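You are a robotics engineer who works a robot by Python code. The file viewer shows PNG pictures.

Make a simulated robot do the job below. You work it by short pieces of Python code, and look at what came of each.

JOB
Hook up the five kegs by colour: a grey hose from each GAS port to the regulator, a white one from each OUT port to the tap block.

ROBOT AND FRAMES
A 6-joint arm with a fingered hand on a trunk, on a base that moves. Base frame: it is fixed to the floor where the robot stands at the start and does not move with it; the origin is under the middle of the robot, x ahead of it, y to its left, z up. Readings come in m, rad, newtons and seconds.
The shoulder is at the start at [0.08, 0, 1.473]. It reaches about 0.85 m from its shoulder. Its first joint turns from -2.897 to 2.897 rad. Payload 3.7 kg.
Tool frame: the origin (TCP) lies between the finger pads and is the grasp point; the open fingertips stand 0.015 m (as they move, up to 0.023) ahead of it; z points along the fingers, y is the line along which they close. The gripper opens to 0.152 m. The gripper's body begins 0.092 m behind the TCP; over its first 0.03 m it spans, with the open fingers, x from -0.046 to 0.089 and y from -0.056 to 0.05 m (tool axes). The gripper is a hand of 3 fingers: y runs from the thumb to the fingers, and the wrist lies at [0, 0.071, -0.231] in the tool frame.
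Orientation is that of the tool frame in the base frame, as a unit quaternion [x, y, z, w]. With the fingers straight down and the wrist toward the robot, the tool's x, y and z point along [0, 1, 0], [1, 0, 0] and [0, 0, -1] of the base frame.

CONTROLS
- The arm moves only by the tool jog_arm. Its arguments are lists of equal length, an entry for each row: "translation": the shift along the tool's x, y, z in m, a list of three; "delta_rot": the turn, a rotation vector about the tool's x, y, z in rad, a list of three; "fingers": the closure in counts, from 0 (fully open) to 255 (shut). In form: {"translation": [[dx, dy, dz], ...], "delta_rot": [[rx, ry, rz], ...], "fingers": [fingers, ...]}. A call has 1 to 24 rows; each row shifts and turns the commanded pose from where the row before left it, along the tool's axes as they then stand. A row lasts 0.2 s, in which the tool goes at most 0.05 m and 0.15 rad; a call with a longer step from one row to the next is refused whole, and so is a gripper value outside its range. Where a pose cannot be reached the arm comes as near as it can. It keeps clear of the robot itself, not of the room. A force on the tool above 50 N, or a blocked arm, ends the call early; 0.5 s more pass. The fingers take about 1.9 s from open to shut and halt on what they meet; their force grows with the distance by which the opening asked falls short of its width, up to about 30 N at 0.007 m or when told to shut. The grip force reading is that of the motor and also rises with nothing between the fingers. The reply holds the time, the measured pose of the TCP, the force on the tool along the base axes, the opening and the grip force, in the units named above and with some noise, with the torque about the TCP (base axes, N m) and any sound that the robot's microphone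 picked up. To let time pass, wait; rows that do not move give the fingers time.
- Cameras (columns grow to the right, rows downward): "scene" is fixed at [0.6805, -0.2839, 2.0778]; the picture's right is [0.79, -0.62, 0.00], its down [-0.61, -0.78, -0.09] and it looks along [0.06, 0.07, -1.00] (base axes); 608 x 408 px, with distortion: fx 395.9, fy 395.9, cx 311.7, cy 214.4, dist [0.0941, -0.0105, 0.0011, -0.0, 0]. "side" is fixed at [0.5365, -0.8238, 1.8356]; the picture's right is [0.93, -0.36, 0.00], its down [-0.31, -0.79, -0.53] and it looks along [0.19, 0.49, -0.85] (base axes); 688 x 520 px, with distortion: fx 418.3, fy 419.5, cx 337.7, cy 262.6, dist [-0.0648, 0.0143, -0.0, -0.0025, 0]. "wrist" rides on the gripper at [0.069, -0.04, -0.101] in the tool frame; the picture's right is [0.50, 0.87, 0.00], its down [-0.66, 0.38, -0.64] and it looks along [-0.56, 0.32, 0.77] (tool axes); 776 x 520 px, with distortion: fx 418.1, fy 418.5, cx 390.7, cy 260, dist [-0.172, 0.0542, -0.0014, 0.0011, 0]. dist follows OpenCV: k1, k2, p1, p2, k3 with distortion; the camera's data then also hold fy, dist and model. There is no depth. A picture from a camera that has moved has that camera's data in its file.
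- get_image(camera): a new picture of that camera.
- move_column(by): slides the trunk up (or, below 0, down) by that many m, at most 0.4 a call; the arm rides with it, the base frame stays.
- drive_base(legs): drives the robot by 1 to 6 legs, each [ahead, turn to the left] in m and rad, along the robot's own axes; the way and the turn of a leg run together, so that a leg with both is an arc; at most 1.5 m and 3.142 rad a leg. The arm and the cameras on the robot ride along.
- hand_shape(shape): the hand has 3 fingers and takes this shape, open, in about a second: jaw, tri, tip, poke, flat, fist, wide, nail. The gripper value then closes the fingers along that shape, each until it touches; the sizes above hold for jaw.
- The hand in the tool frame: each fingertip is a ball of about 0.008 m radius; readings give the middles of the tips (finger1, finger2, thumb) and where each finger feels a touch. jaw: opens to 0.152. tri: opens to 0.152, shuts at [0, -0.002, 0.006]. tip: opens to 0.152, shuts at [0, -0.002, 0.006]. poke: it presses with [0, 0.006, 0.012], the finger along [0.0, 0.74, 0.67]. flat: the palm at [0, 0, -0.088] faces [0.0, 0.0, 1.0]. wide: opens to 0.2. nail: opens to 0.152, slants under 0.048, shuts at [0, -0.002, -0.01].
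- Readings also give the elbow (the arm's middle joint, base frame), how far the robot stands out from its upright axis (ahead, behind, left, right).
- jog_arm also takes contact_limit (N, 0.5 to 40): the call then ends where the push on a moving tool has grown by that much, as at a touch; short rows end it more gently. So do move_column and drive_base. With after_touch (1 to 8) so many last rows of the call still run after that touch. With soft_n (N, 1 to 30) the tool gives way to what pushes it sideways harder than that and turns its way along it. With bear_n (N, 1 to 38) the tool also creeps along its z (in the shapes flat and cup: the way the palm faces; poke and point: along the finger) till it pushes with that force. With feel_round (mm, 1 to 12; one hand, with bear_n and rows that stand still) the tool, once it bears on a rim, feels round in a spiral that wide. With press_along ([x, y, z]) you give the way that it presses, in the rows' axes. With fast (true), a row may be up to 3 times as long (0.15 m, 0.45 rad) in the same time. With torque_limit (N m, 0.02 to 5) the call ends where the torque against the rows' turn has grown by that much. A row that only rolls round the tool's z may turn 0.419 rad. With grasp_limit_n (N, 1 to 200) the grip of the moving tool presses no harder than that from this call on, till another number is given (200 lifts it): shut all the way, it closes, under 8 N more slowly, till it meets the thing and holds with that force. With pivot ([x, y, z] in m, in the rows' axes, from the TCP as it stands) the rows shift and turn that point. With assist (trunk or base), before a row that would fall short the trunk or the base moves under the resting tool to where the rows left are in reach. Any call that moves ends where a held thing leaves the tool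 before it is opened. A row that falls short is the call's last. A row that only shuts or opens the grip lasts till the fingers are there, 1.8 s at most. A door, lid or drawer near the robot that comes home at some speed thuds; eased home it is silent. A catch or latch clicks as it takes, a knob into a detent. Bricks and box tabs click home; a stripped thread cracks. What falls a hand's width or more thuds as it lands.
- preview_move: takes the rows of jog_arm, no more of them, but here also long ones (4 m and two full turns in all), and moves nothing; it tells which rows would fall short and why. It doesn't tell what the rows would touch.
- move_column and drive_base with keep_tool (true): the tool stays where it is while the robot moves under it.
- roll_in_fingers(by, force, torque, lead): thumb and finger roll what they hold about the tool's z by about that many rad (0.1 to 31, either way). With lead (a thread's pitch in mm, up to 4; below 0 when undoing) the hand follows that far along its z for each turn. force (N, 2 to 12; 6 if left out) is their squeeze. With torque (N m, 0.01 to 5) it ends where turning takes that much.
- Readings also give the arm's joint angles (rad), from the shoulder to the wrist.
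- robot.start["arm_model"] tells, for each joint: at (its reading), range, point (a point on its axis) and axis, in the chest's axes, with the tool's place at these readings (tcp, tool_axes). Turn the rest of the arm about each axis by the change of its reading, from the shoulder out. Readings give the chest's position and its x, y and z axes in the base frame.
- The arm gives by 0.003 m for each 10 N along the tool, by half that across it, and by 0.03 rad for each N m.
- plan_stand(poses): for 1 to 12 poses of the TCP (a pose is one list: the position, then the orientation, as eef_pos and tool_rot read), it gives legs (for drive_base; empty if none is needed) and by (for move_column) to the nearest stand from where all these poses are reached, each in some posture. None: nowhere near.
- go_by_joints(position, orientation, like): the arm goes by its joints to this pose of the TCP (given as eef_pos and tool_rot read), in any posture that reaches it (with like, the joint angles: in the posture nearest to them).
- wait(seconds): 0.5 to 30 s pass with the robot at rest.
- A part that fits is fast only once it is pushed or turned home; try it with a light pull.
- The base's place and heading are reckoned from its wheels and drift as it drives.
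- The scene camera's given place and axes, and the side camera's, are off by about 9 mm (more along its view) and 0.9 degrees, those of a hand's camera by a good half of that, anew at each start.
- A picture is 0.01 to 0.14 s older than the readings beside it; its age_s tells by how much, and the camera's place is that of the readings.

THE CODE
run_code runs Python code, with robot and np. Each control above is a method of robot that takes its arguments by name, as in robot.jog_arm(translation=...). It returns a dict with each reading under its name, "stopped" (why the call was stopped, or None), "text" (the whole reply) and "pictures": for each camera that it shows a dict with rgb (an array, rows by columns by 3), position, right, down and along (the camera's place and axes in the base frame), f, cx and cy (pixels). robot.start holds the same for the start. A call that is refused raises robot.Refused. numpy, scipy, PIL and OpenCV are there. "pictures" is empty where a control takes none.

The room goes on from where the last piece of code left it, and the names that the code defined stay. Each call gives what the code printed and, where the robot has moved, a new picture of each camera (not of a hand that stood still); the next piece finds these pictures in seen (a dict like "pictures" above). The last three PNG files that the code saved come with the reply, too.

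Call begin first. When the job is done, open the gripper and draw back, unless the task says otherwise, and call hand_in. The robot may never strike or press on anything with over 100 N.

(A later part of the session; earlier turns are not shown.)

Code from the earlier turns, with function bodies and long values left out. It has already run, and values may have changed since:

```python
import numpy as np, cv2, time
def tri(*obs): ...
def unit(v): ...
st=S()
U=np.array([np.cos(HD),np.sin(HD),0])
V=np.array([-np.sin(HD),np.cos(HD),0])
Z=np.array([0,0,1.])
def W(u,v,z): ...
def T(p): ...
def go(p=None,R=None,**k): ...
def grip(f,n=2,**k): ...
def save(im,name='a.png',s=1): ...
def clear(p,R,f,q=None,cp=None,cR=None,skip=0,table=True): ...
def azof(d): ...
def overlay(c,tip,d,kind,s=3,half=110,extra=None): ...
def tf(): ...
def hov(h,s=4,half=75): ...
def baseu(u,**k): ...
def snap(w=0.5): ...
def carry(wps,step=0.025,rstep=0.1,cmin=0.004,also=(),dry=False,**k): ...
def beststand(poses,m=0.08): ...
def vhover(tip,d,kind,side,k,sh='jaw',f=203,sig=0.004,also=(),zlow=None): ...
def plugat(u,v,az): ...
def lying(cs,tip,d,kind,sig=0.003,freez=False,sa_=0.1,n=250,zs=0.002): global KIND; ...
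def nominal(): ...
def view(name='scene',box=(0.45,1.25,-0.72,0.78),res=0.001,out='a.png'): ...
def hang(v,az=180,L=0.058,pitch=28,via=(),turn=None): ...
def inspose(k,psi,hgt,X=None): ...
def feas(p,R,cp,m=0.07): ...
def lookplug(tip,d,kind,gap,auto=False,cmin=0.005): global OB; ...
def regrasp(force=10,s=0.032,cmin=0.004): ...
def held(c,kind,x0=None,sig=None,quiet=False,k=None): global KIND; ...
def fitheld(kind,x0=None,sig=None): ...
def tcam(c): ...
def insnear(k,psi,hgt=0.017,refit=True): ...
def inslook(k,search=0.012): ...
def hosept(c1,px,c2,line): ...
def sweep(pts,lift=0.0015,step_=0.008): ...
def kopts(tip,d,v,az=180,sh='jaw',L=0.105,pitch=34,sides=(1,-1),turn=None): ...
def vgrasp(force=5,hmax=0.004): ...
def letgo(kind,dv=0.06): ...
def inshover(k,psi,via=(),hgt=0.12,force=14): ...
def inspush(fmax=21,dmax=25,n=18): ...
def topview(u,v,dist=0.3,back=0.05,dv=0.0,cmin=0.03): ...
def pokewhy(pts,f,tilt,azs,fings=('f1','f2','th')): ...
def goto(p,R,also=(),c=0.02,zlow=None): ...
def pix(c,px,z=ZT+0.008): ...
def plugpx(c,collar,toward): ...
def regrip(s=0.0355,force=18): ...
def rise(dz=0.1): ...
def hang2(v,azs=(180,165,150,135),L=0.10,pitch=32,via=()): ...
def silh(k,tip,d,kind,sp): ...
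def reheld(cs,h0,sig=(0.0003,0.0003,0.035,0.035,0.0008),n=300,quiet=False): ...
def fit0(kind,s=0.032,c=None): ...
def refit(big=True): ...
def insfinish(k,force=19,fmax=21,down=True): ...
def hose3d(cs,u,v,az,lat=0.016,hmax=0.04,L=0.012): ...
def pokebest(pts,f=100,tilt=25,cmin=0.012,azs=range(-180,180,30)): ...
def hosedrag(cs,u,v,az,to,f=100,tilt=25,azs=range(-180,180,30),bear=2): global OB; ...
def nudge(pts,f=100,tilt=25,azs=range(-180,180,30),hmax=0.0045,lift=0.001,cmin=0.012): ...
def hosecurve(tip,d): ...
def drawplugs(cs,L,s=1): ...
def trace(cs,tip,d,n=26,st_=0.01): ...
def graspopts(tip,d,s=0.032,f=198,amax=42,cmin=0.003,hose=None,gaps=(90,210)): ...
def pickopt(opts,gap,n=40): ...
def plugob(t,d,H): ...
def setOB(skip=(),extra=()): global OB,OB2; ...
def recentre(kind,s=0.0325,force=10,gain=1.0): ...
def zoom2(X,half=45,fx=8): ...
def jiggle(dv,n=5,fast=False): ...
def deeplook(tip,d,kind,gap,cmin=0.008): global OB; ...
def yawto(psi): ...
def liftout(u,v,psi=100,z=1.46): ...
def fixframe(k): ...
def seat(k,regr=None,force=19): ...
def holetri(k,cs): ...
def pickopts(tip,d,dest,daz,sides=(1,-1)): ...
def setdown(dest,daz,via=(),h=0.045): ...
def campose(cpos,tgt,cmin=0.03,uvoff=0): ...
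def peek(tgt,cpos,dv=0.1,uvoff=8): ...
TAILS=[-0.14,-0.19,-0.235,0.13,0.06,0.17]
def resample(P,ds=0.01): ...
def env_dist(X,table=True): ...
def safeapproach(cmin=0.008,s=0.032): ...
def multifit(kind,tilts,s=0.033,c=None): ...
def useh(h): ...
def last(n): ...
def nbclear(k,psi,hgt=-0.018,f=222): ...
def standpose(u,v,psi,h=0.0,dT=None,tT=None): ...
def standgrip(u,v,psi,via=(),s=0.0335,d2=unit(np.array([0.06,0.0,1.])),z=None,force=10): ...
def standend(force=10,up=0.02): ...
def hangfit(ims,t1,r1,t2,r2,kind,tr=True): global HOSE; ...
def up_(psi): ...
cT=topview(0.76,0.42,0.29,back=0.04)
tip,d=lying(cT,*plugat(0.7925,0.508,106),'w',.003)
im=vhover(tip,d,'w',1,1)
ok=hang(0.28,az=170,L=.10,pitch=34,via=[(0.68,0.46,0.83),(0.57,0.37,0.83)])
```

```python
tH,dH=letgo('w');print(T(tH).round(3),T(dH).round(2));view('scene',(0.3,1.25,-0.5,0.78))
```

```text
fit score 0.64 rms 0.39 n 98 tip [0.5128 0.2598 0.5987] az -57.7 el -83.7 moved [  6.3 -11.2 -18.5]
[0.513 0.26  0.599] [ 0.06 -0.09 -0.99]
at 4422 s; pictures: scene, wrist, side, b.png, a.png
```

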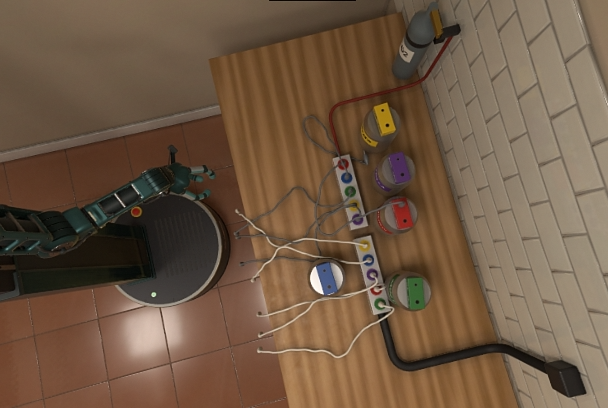

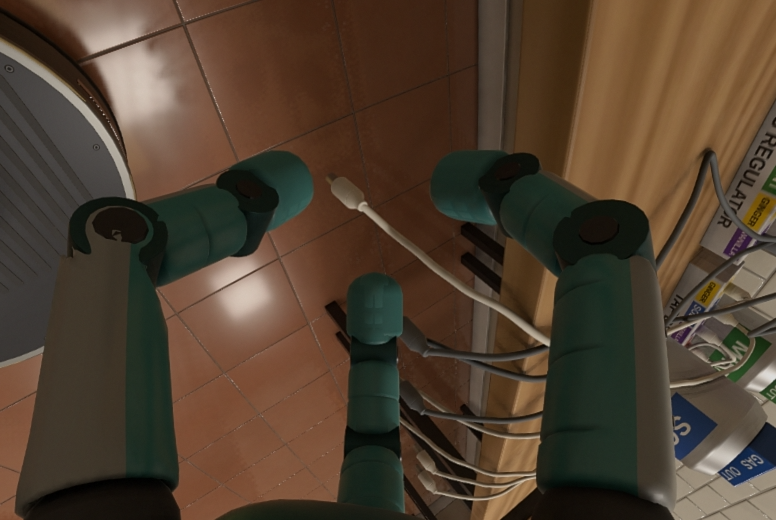

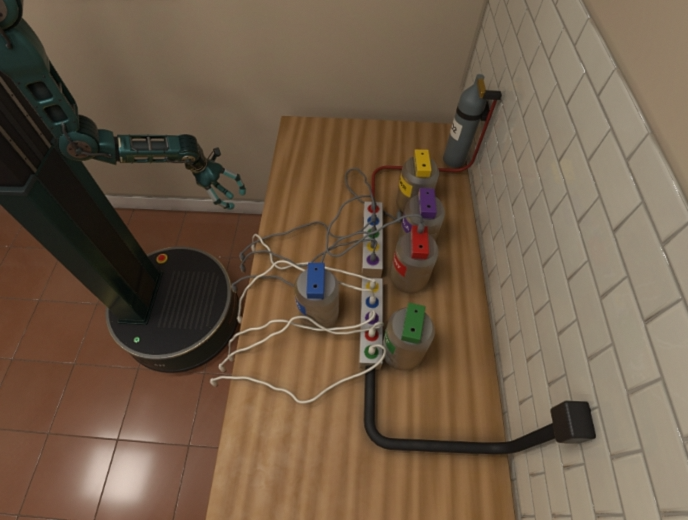

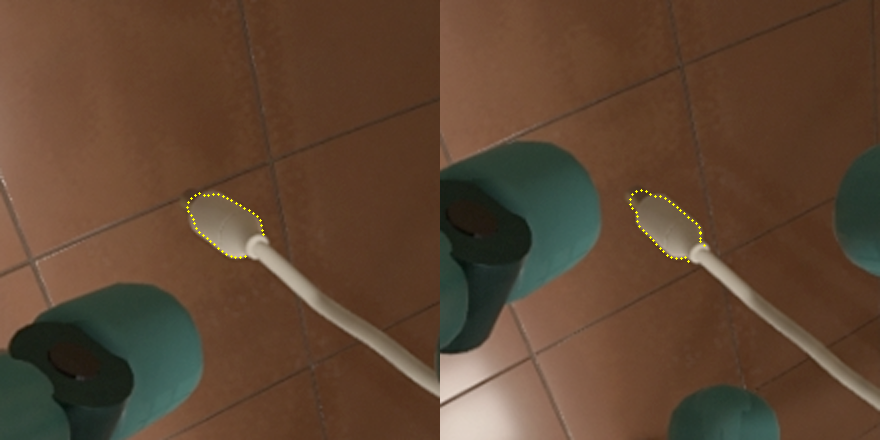

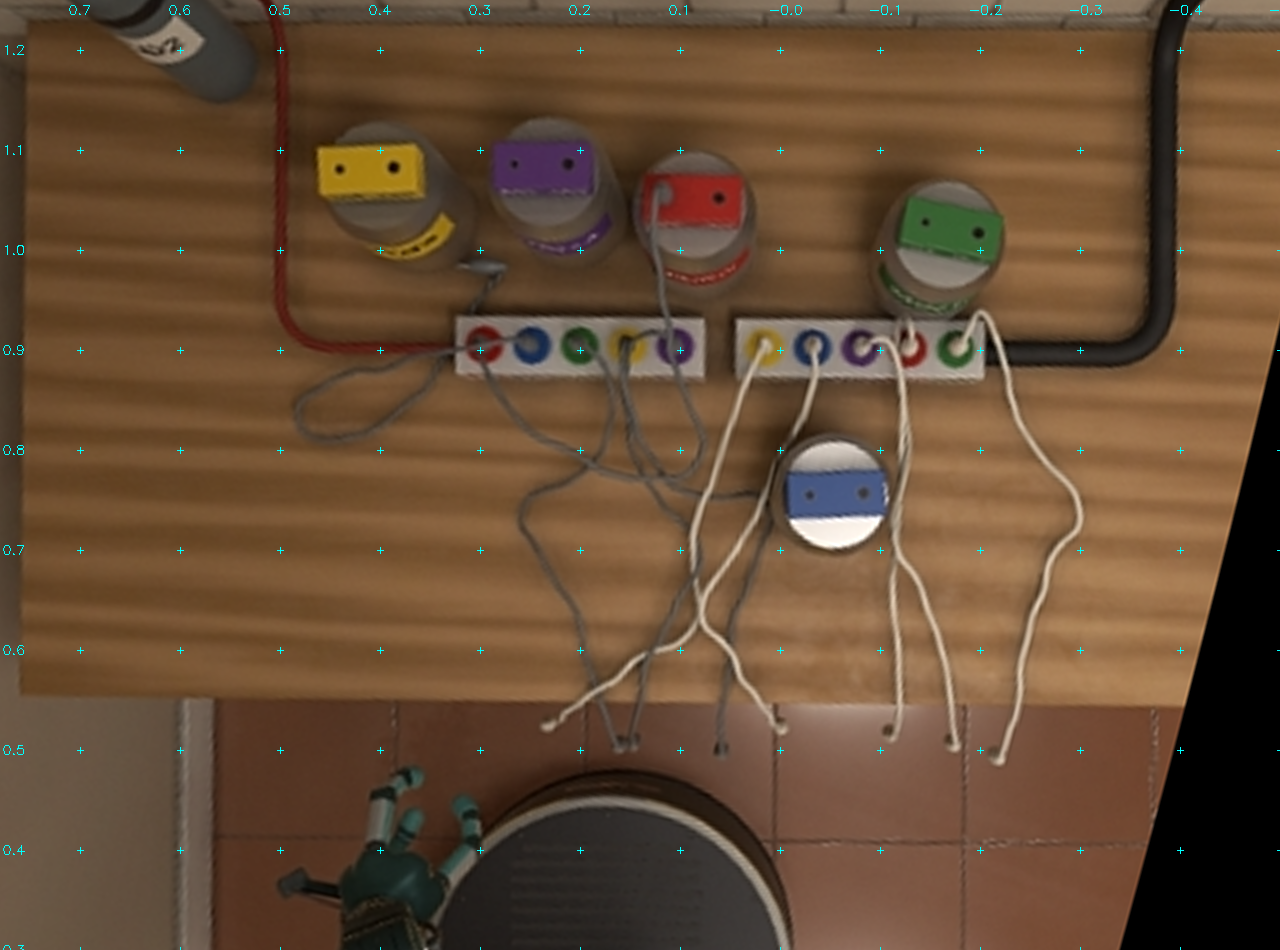

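```python
sv=(st.dT.copy(),st.tT.copy())
st.dT=unit(np.array([0,-0.1,1.]));st.tT=np.array([0,0,0.005])+0.033*st.dT
for k in ('Y2','Y1','P1','P2','R2'):
    out=[]
    for psi in range(-180,180,15):
        p,R=inspose(k,psi,-0.016);cl=clear(p,R,222,skip=1)[0]
        if cl<0.004: continue
        b=beststand([inspose(k,psi,-0.03),inspose(k,psi,0.06)],0.06)
        if b is not None and b[0]>0.05: out.append(psi)
    print(k,out)
st.dT,st.tT=sv
go(st.p-0.04*U+0.02*Z,step=0.02) if feas(st.p-0.04*U+0.02*Z,st.R,st.cp,0.03) is not None else print('no back')
TAILS[:]=[-0.14,-0.19,-0.235,0.005,0.06,0.155,0.17,0.2,0.26];setOB()
grip(0,3)
ims=list(peek(W(0.51,0.22,0.67),W(0.32,0.22,0.80)))
save(np.hstack([c['rgb'] for c in ims]),'a.png');print([T(c['position']).round(3) for c in ims],T(st.cp))
```

```text
Y2 [-150, -135, -120, -105, -90, 120, 135, 150, 165]
Y1 [-150, -135, -120, -105, -90, 120, 135, 150, 165]
P1 [-165, -150, -135, -120, -105, 105, 120, 135, 150]
P2 [-165, -150, -135, -120, -105, 105, 120, 135, 150]
R2 [-180, -165, -150, -135, -120, 90, 105, 120, 135]
no back
[array([0.321, 0.219, 0.799]), array([0.319, 0.321, 0.8  ])] [0.0835 0.2467 1.4716]
at 4432 s; pictures: scene, wrist, side, a.png
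```

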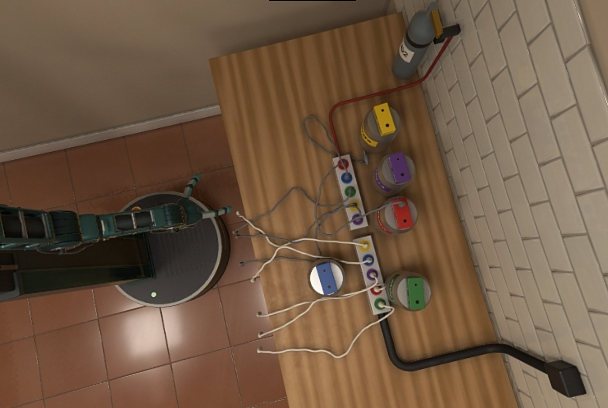

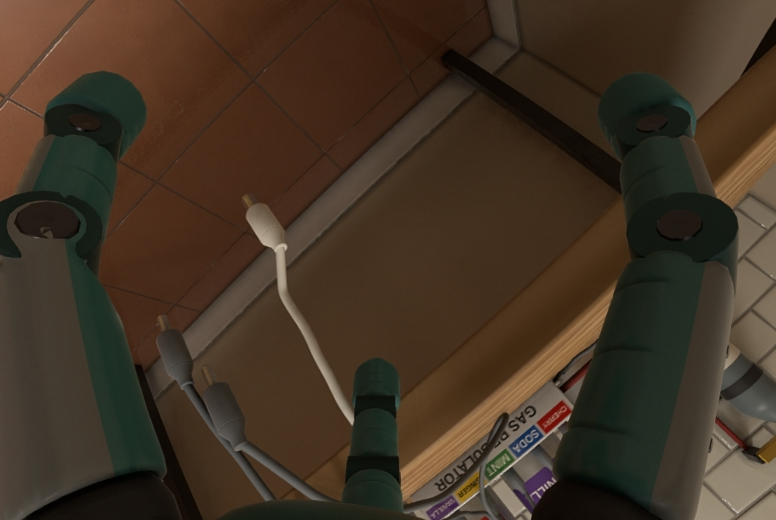

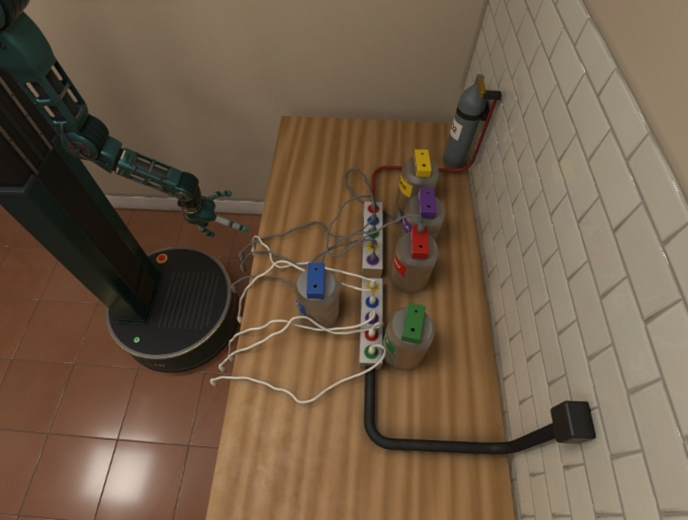

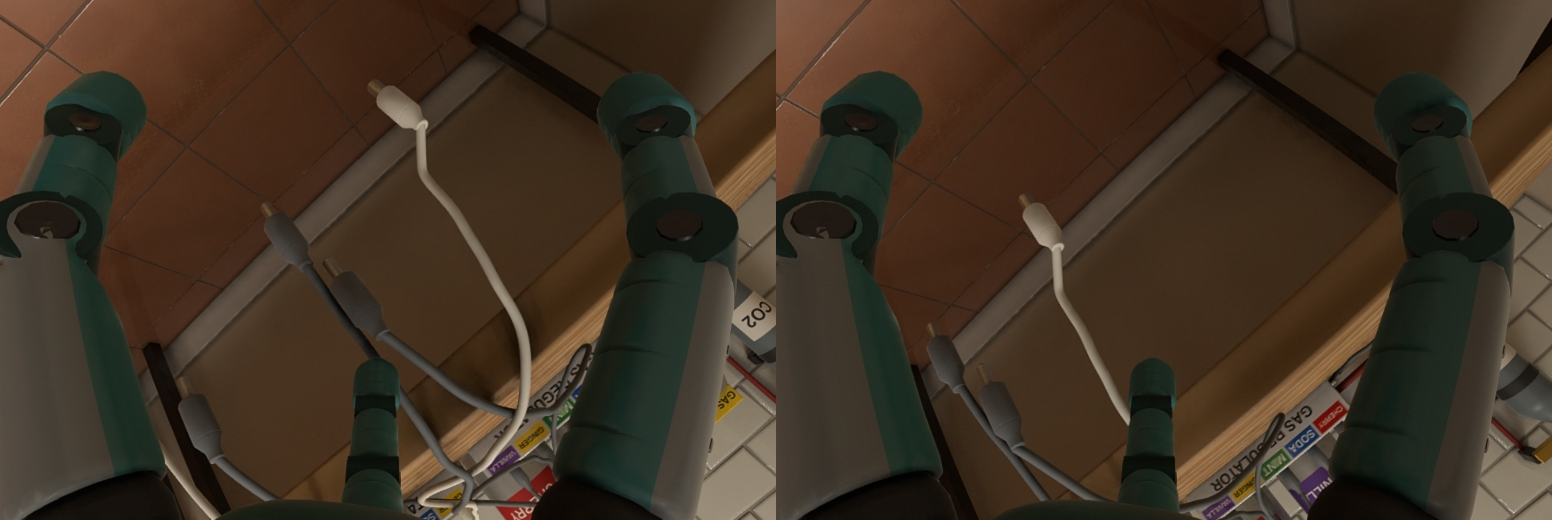

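```python
def obsplug(ims,t1,r1,t2,r2):
    Xt=tri((ims[0],t1),(ims[1],t2))[0];Xr=tri((ims[0],r1),(ims[1],r2))[0];d=unit(Xt-Xr);H=trace(ims,Xt,d);print('obs',T(Xt).round(3),T(d).round(2),T(H[-1]).round(3));return (Xt,d,'g',H)
ex=[obsplug(ims,(266,203),(305,265),(155,323),(183,391)),obsplug(ims,(329,260),(383,335),(206,366),(241,447))]
TAILS[:]=[-0.14,-0.19,-0.235,0.005,0.06];setOB(extra=ex)
tH,dH=hangfit(ims,(372,83),(423,125),(247,196),(283,248),'w')
G=graspopts(tH,dH,cmin=.008)
for gap in (90,210): pickopt(G,gap)
```

```text
obs [0.486 0.169 0.633] [-0.05  0.05 -1.  ] [0.641 0.119 0.767]
obs [0.51  0.172 0.669] [ 0.08 -0.01 -1.  ] [0.567 0.183 0.784]
tri [0.498 0.26  0.607] 0.0028 0.0028 len 0.048
fit score 0.70 rms 0.37 n 129 tip [0.5027 0.2593 0.6093] az 9.9 el -81.6 moved [ 5.2 -0.6  2. ]
gap 90 a 7 ro 0 gapaz -31 clr 12.4 other 19.7 stand [0.2  0.25 1.42] q [ 0.18  0.06  0.79  0.34 -1.32  0.1 ]
gap 210 a 7 ro 0 gapaz -31 clr 12.4 other 19.7 stand [0.16 0.25 1.42] q [-0.32  0.02  0.8  -0.81 -0.99 -0.66]
at 4432 s; pictures: a.png
```

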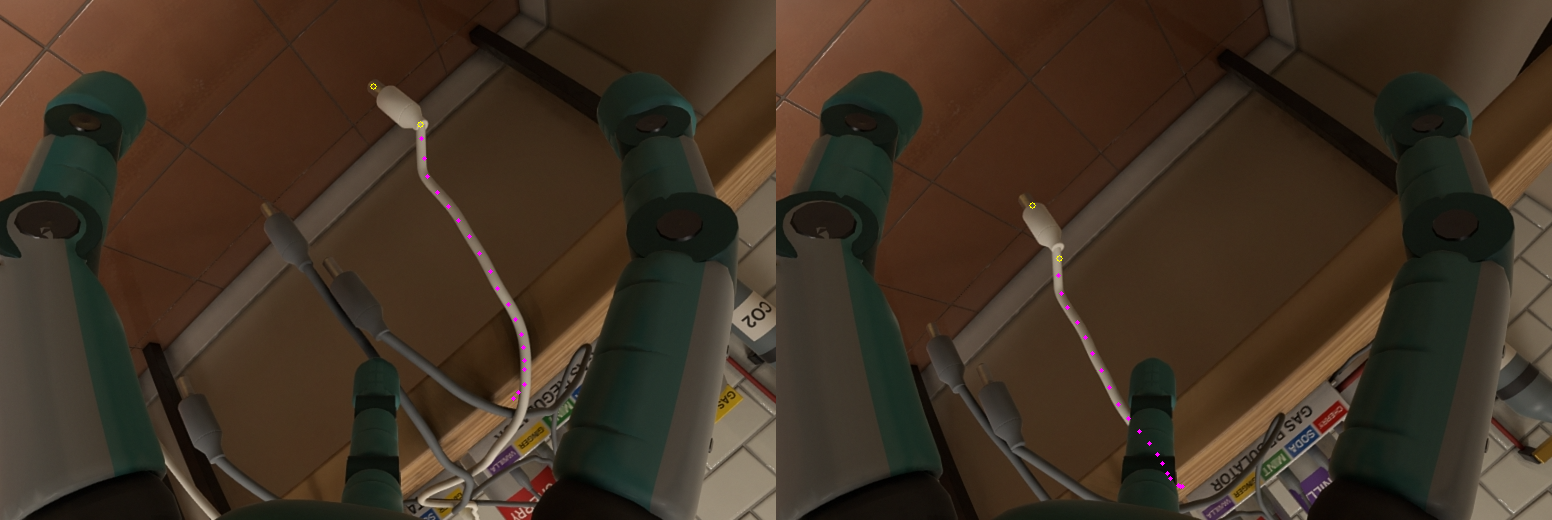

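```python
c2=snap(4.0);c2b=snap(0.6);print('diff',np.abs(c2['rgb'].astype(int)-c2b['rgb']).max(2)[150:450,130:360].mean())
go(st.p-0.1*V,step=0.02);c1=snap(2.0);ims=[c1,c2b]
save(np.hstack([c['rgb'] for c in ims]),'a.png')
```

```text
diff 1.3588405797101448
at 4442 s; pictures: scene, wrist, side, a.png
```

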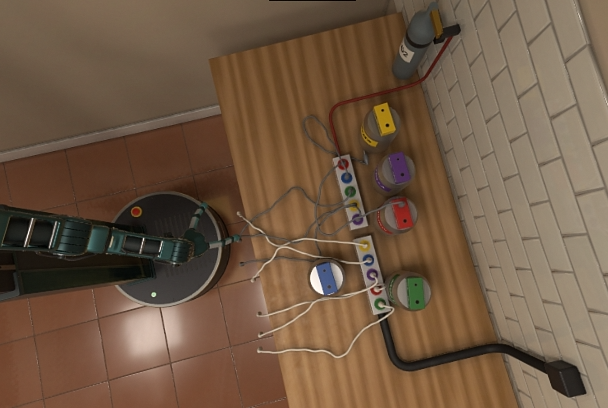

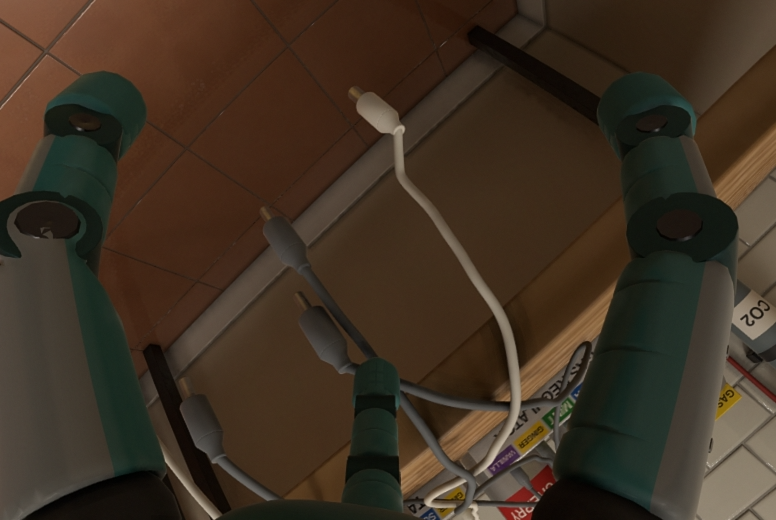

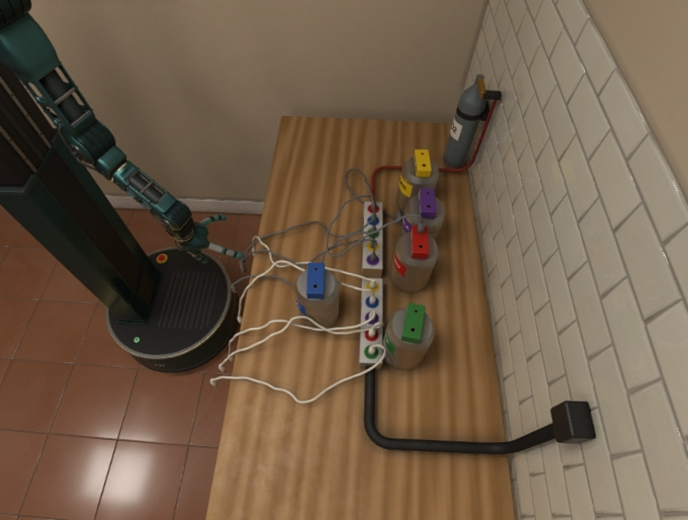

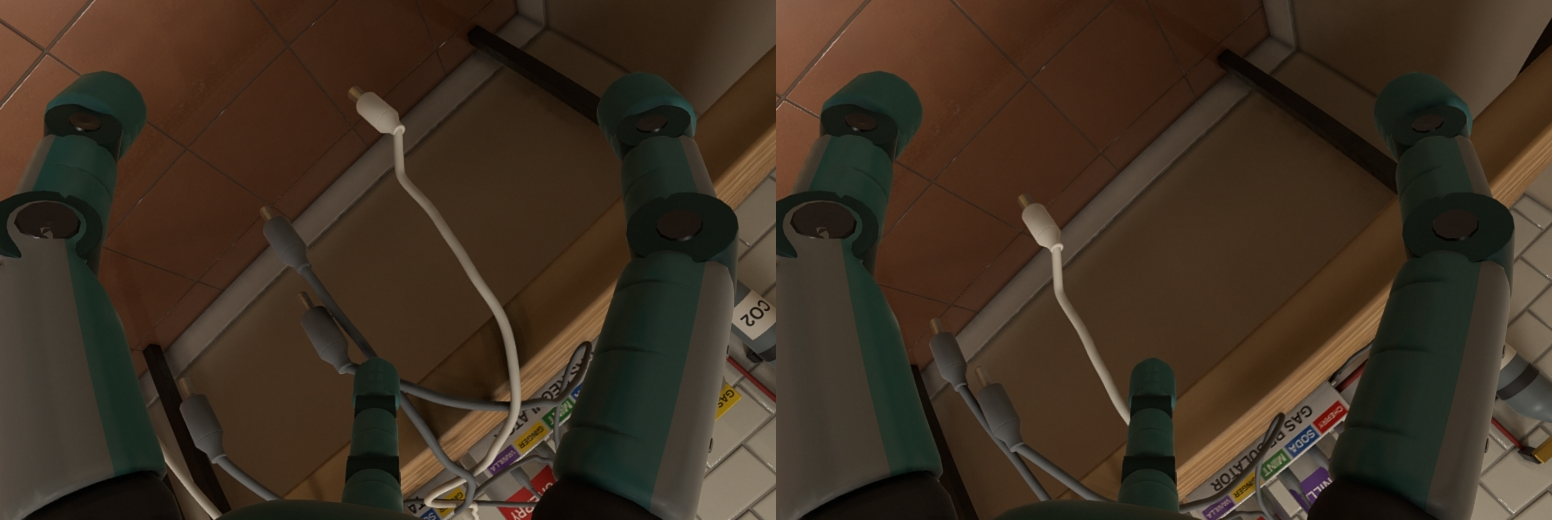

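```python
print([T(st.p+st.R@t).round(3) for t in st.c['tips']])
baseu(T(st.cp)[0]-0.06);c1=snap(3.0);go(st.p+0.1*V,step=0.02);c2=snap(1.5);ims=[c1,c2]
save(np.hstack([c['rgb'] for c in ims]),'a.png')
```

```text
[array([0.431, 0.287, 0.759]), array([0.503, 0.16 , 0.743]), array([0.374, 0.181, 0.675])]
at 4452 s; pictures: scene, wrist, side, a.png
```

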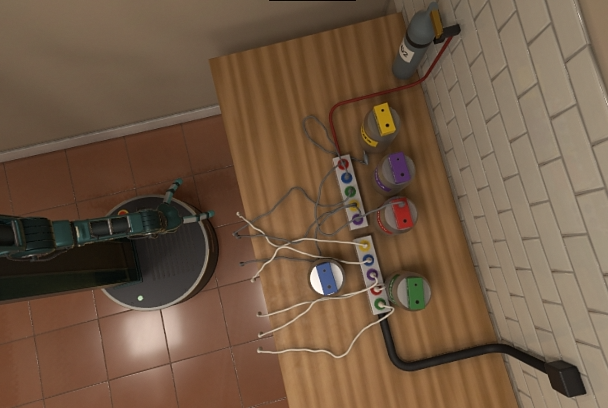

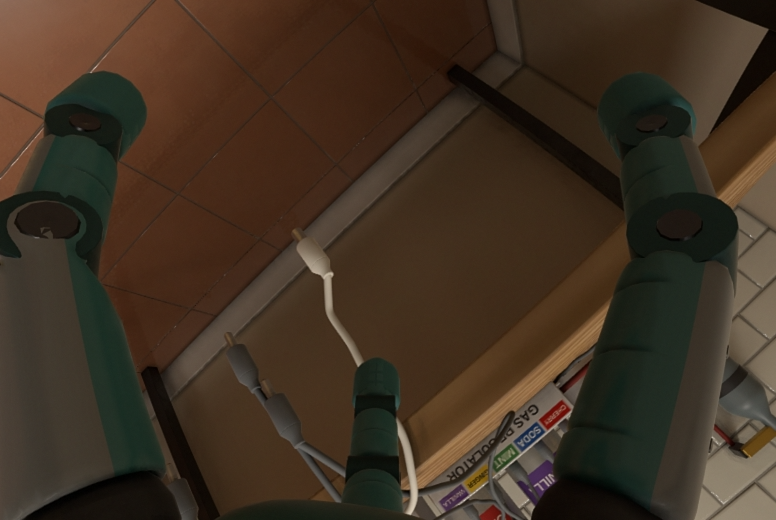

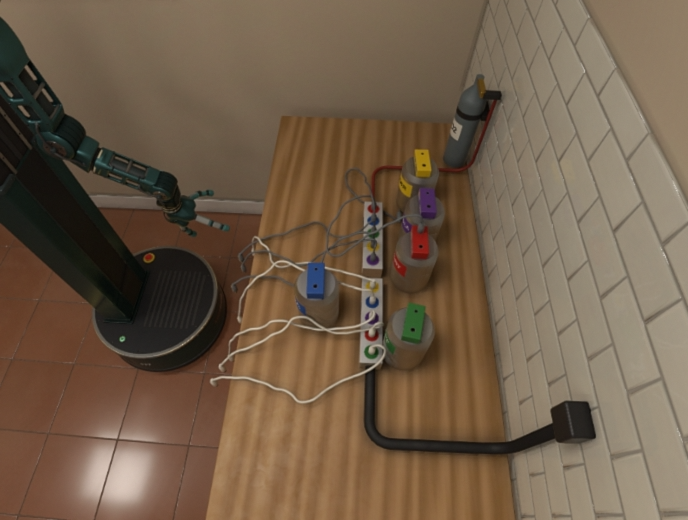

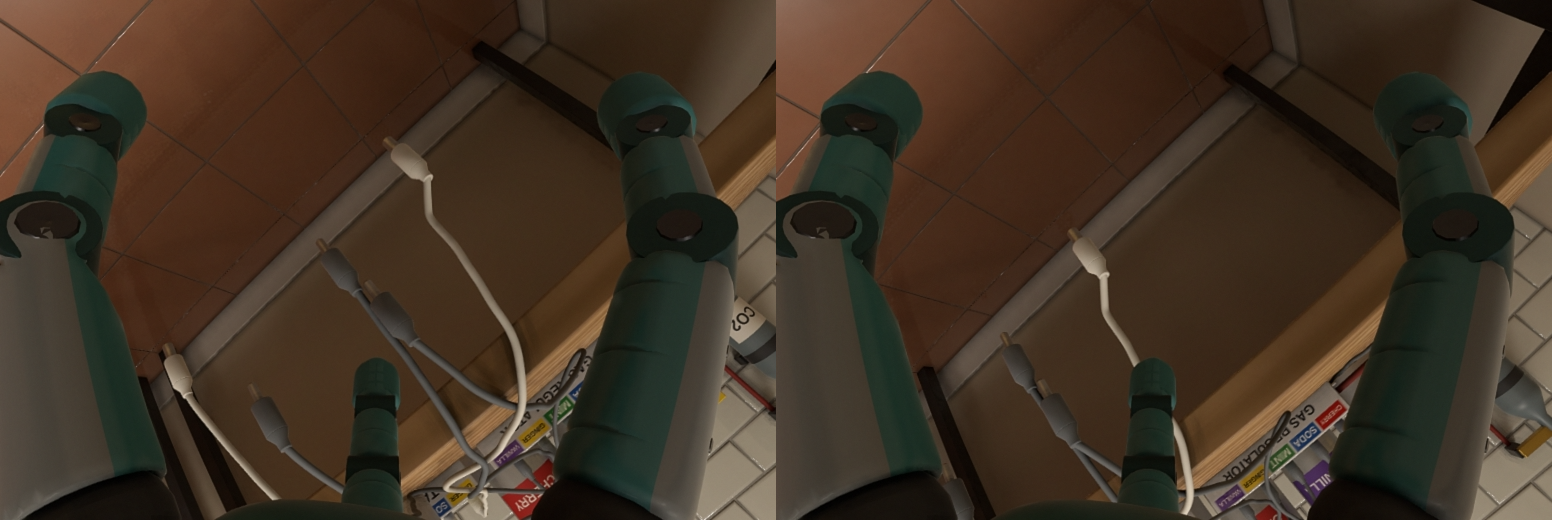

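```python
ex=[obsplug(ims,(320,241),(356,290),(228,334),(257,389)),obsplug(ims,(368,283),(414,341),(264,382),(300,445))]
setOB(extra=ex)
tH,dH=hangfit(ims,(387,139),(429,178),(295,230),(329,275),'w')
G=graspopts(tH,dH,cmin=.008)
for gap in (90,210): pickopt(G,gap)
```

```text
obs [0.495 0.166 0.626] [-0.01  0.01 -1.  ] [0.566 0.143 0.778]
obs [0.494 0.174 0.678] [-0. -0. -1.] [0.571 0.177 0.772]
tri [0.51  0.252 0.59 ] 0.0005 0.0006 len 0.050
fit score 0.75 rms 0.23 n 126 tip [0.5119 0.251  0.589 ] az 167.1 el -88.8 moved [ 1.7 -0.6 -0.8]
gap 90 a 21 ro 0 gapaz -58 clr 8.0 other 22.7 stand [0.12 0.25 1.37] q [ 0.2   0.16  0.78  0.6  -1.24  0.38]
gap 210 a 21 ro 0 gapaz -58 clr 8.0 other 22.7 stand [0.2  0.24 1.42] q [-0.35  0.07  0.61 -0.65 -1.01 -0.22]
at 4452 s; pictures: a.png
```

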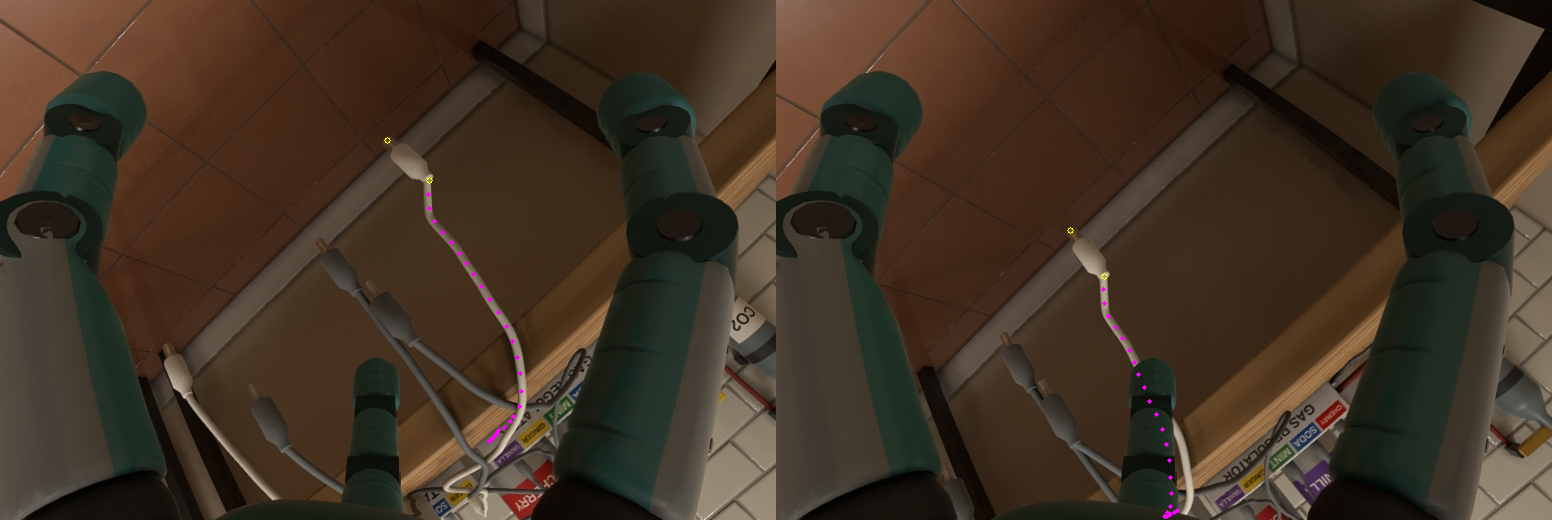

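```python
rise(0.05)
im=lookplug(tH,dH,'w',90,cmin=.007);save(im,'b.png')
safeapproach(cmin=.007)
ok=regrasp(9,s=.0325,cmin=.007);print(ok)
if ok: fit0('w');save(hov(st.h),'a.png')
```

```text
gap 90 a 16 ro 30 gapaz -25 clr 7.9 other 16.3 stand [0.24 0.24 1.42] q [-0.08  0.04  0.72  0.2  -1.18  0.42]
  stand -> [0.16  0.245 1.371]
fit score 0.62 rms 0.31 n 226 tip [0.5121 0.2522 0.5892] az -76.5 el -89.4 moved [0.2 1.1 0.2]
direct clearance 21.3
a 16 ro 30 clr 10.2
  f 255 r [14.3 14.7 13.3] z [5.3 7.1 5.7] open 0.0101 gf 2.9 touch [[0.0045, 0.0061, 0.0063], [-0.0083, 0.0036, 0.0062], [-0.0007, -0.0077, 0.0075]] F [-0.1 -0.   0. ]
cage centre [-1.   0.2] R 7.6 gaps [130. 109. 121.] gf 6.7
True
reheld: sc 57.6 rms 0.42 n 116 pin 31 centre -0.8 0.6 tilt 1.9 -9.3 s 33.9 moved [-0. -0. -0.]
at 4491 s; pictures: scene, wrist, side, b.png, a.png
```

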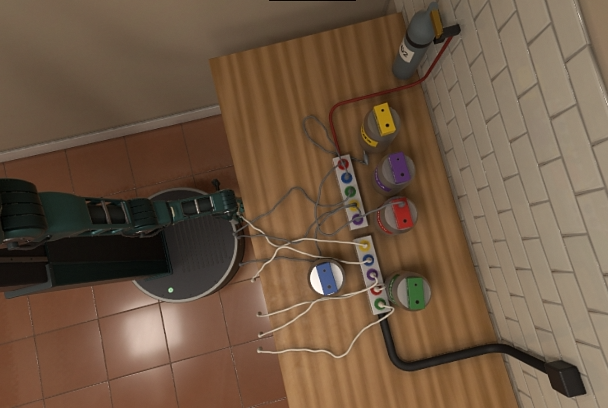

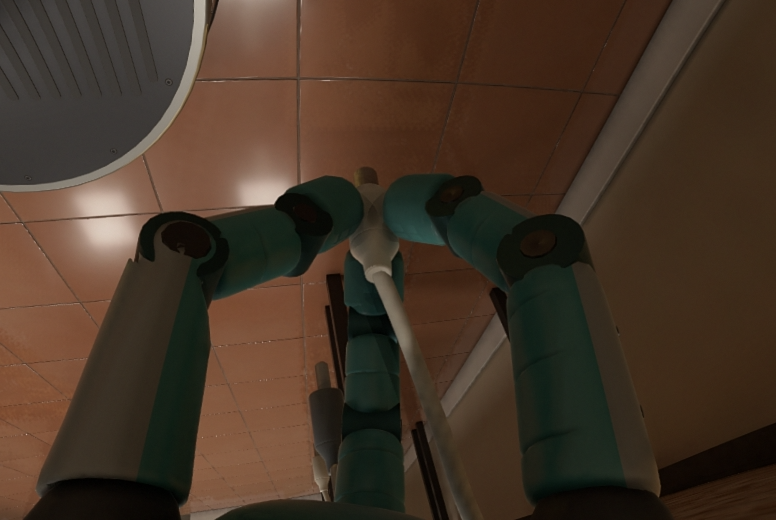

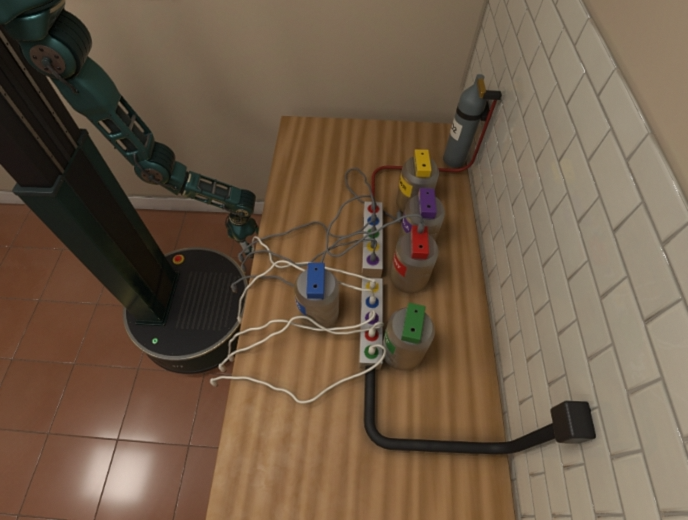

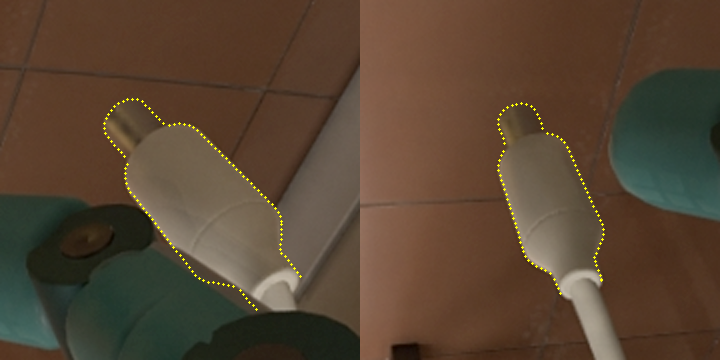

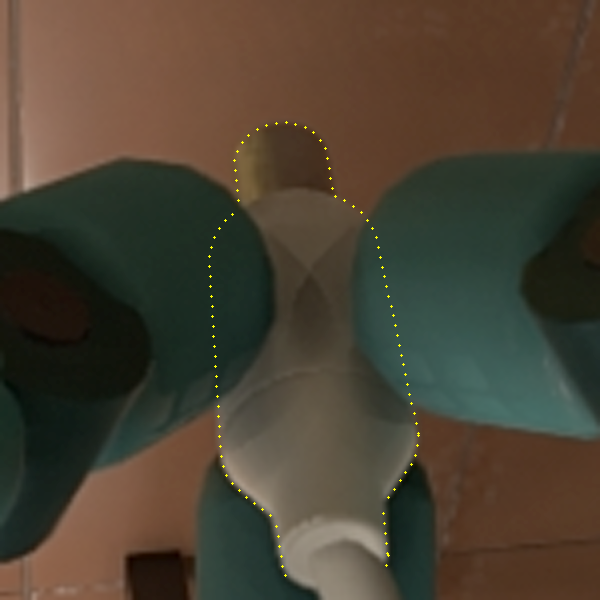

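```python
g=recentre('w',0.0318,force=9,gain=1.0);HOSE=None
print(T(st.p),azof(st.R[:,1]))
wp=[(W(0.475,0.265,0.66),st.R),(W(0.46,0.27,0.76),st.R),(W(0.47,0.27,0.85),up_(-60)),(W(0.58,0.27,0.93),up_(-95))]
try:
    ok=carry(wp,step=0.025);print(ok);tf();snap();refit();save(hov(st.h),'b.png');view('side',(0.3,1.25,-0.5,0.78))
except Exception as e: print(e)
```

```text
cage centre [-0.8 -0. ] R 8.0 gaps [133. 109. 118.] gf 8.9
reheld: sc 55.6 rms 0.49 n 117 pin 27 centre -0.9 -0.3 tilt 0.9 -11.0 s 32.4 moved [ 0.   0.  -0.1]
[0.5126 0.2529 0.6258] -24.07463501022854
  stand -> [0.119 0.245 1.371]
  stand -> [0.08  0.247 1.474]
True
  f 255 r [10.7 15.4 13. ] z [5.  5.3 5.3] open 0.0137 gf 8.5 touch [[0.005, 0.0052, 0.0048], [-0.008, 0.005, 0.0048], [-0.0014, -0.0071, 0.0061]] F [-0.2  0.   0.4]
reheld: sc 49.5 rms 0.59 n 102 pin 28 centre -1.9 0.6 tilt -0.3 -11.4 s 34.5 moved [ 0. -0. -0.]
at 4513 s; pictures: scene, wrist, side, b.png, a.png
```

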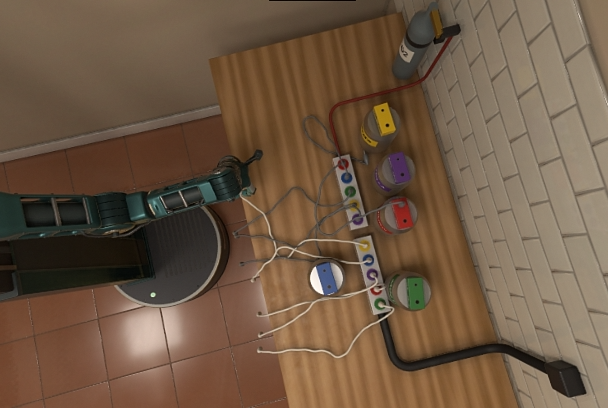

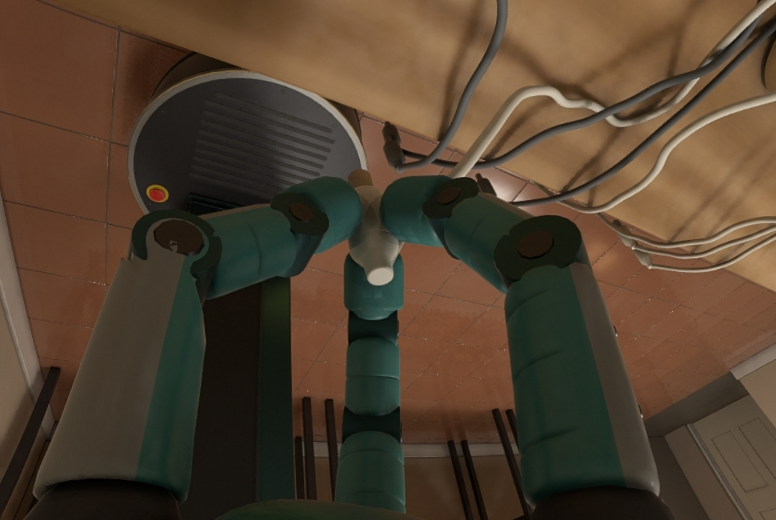

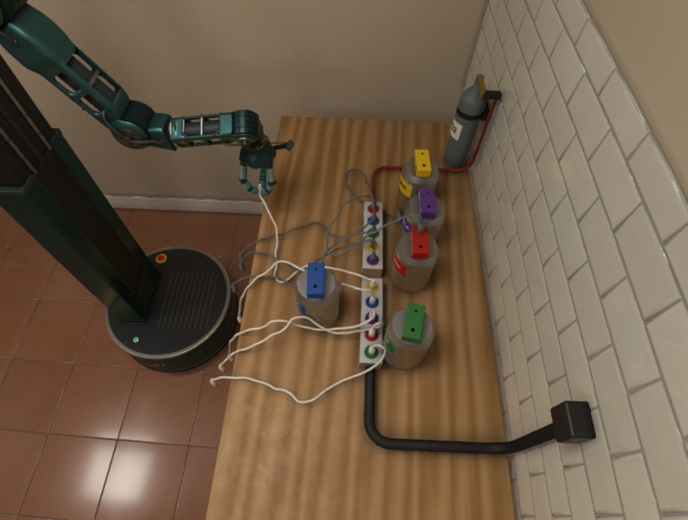

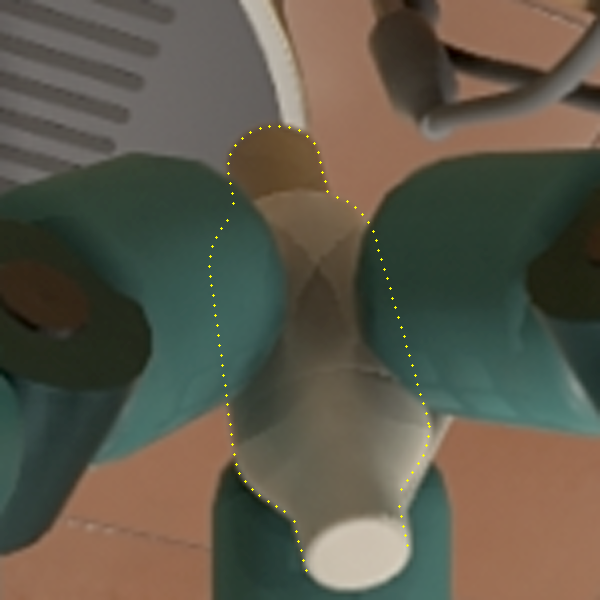

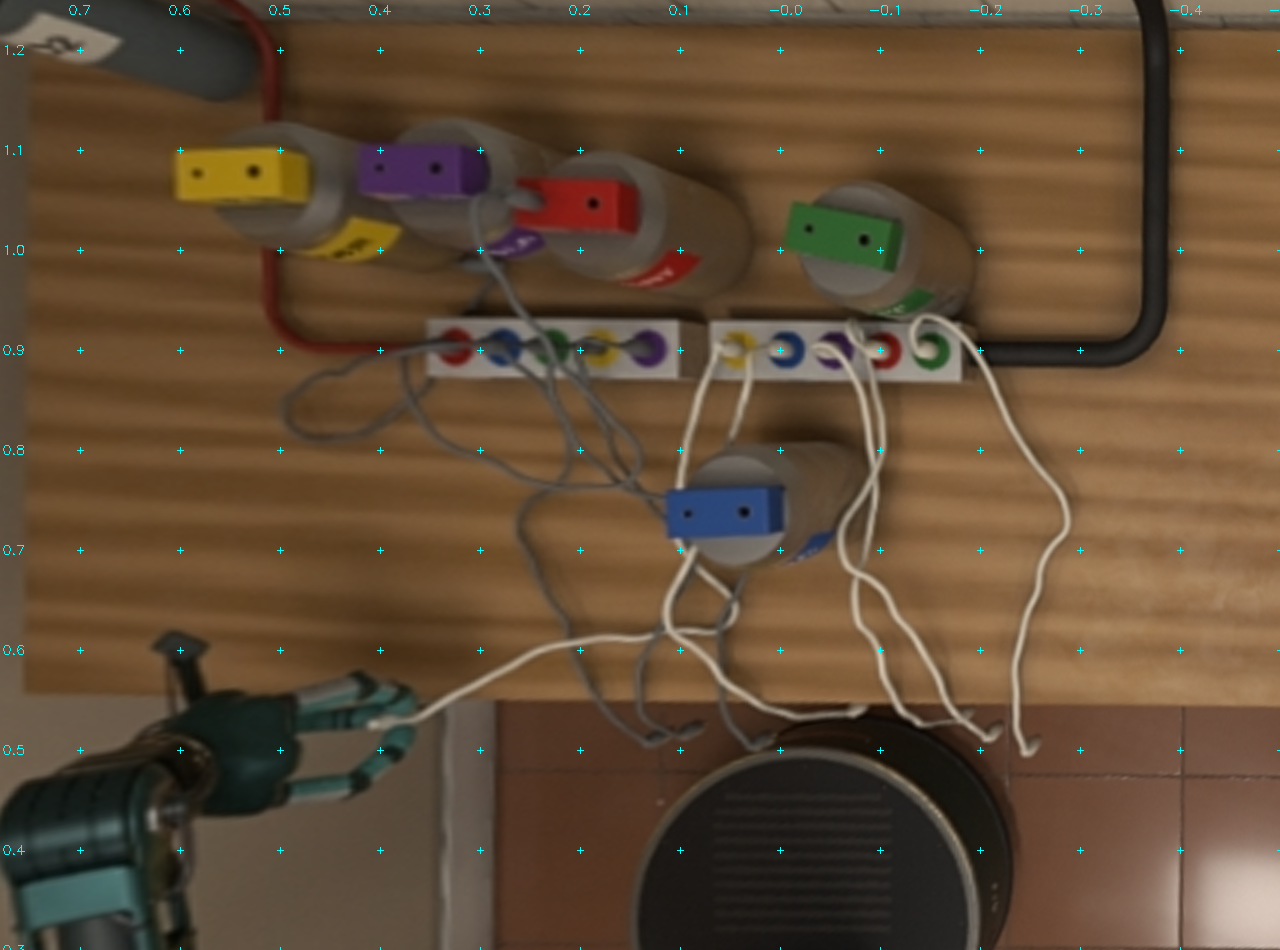

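```python
wp=[(W(0.64,0.36,0.92),up_(-110)),(W(0.72,0.44,0.93),up_(-120))]
try:
    ok=carry(wp,step=0.02);print(ok);tf();snap();refit();save(hov(st.h),'b.png');view('side',(0.3,1.25,-0.5,0.78))
except Exception as e: print(e)
```

```text
stand -> [0.158 0.244 1.474]
True
  f 255 r [10.7 15.4 13. ] z [5.  5.3 5.3] open 0.0137 gf 9.0 touch [[0.005, 0.0049, 0.0048], [-0.0078, 0.0049, 0.0048], [-0.0016, -0.0072, 0.0061]] F [ 0.3 -0.1 -0.2]
reheld: sc 54.9 rms 0.59 n 109 pin 29 centre -2.2 0.8 tilt 0.1 -11.4 s 35.0 moved [-0.  0.  0.]
at 4519 s; pictures: scene, wrist, side, b.png, a.png
```

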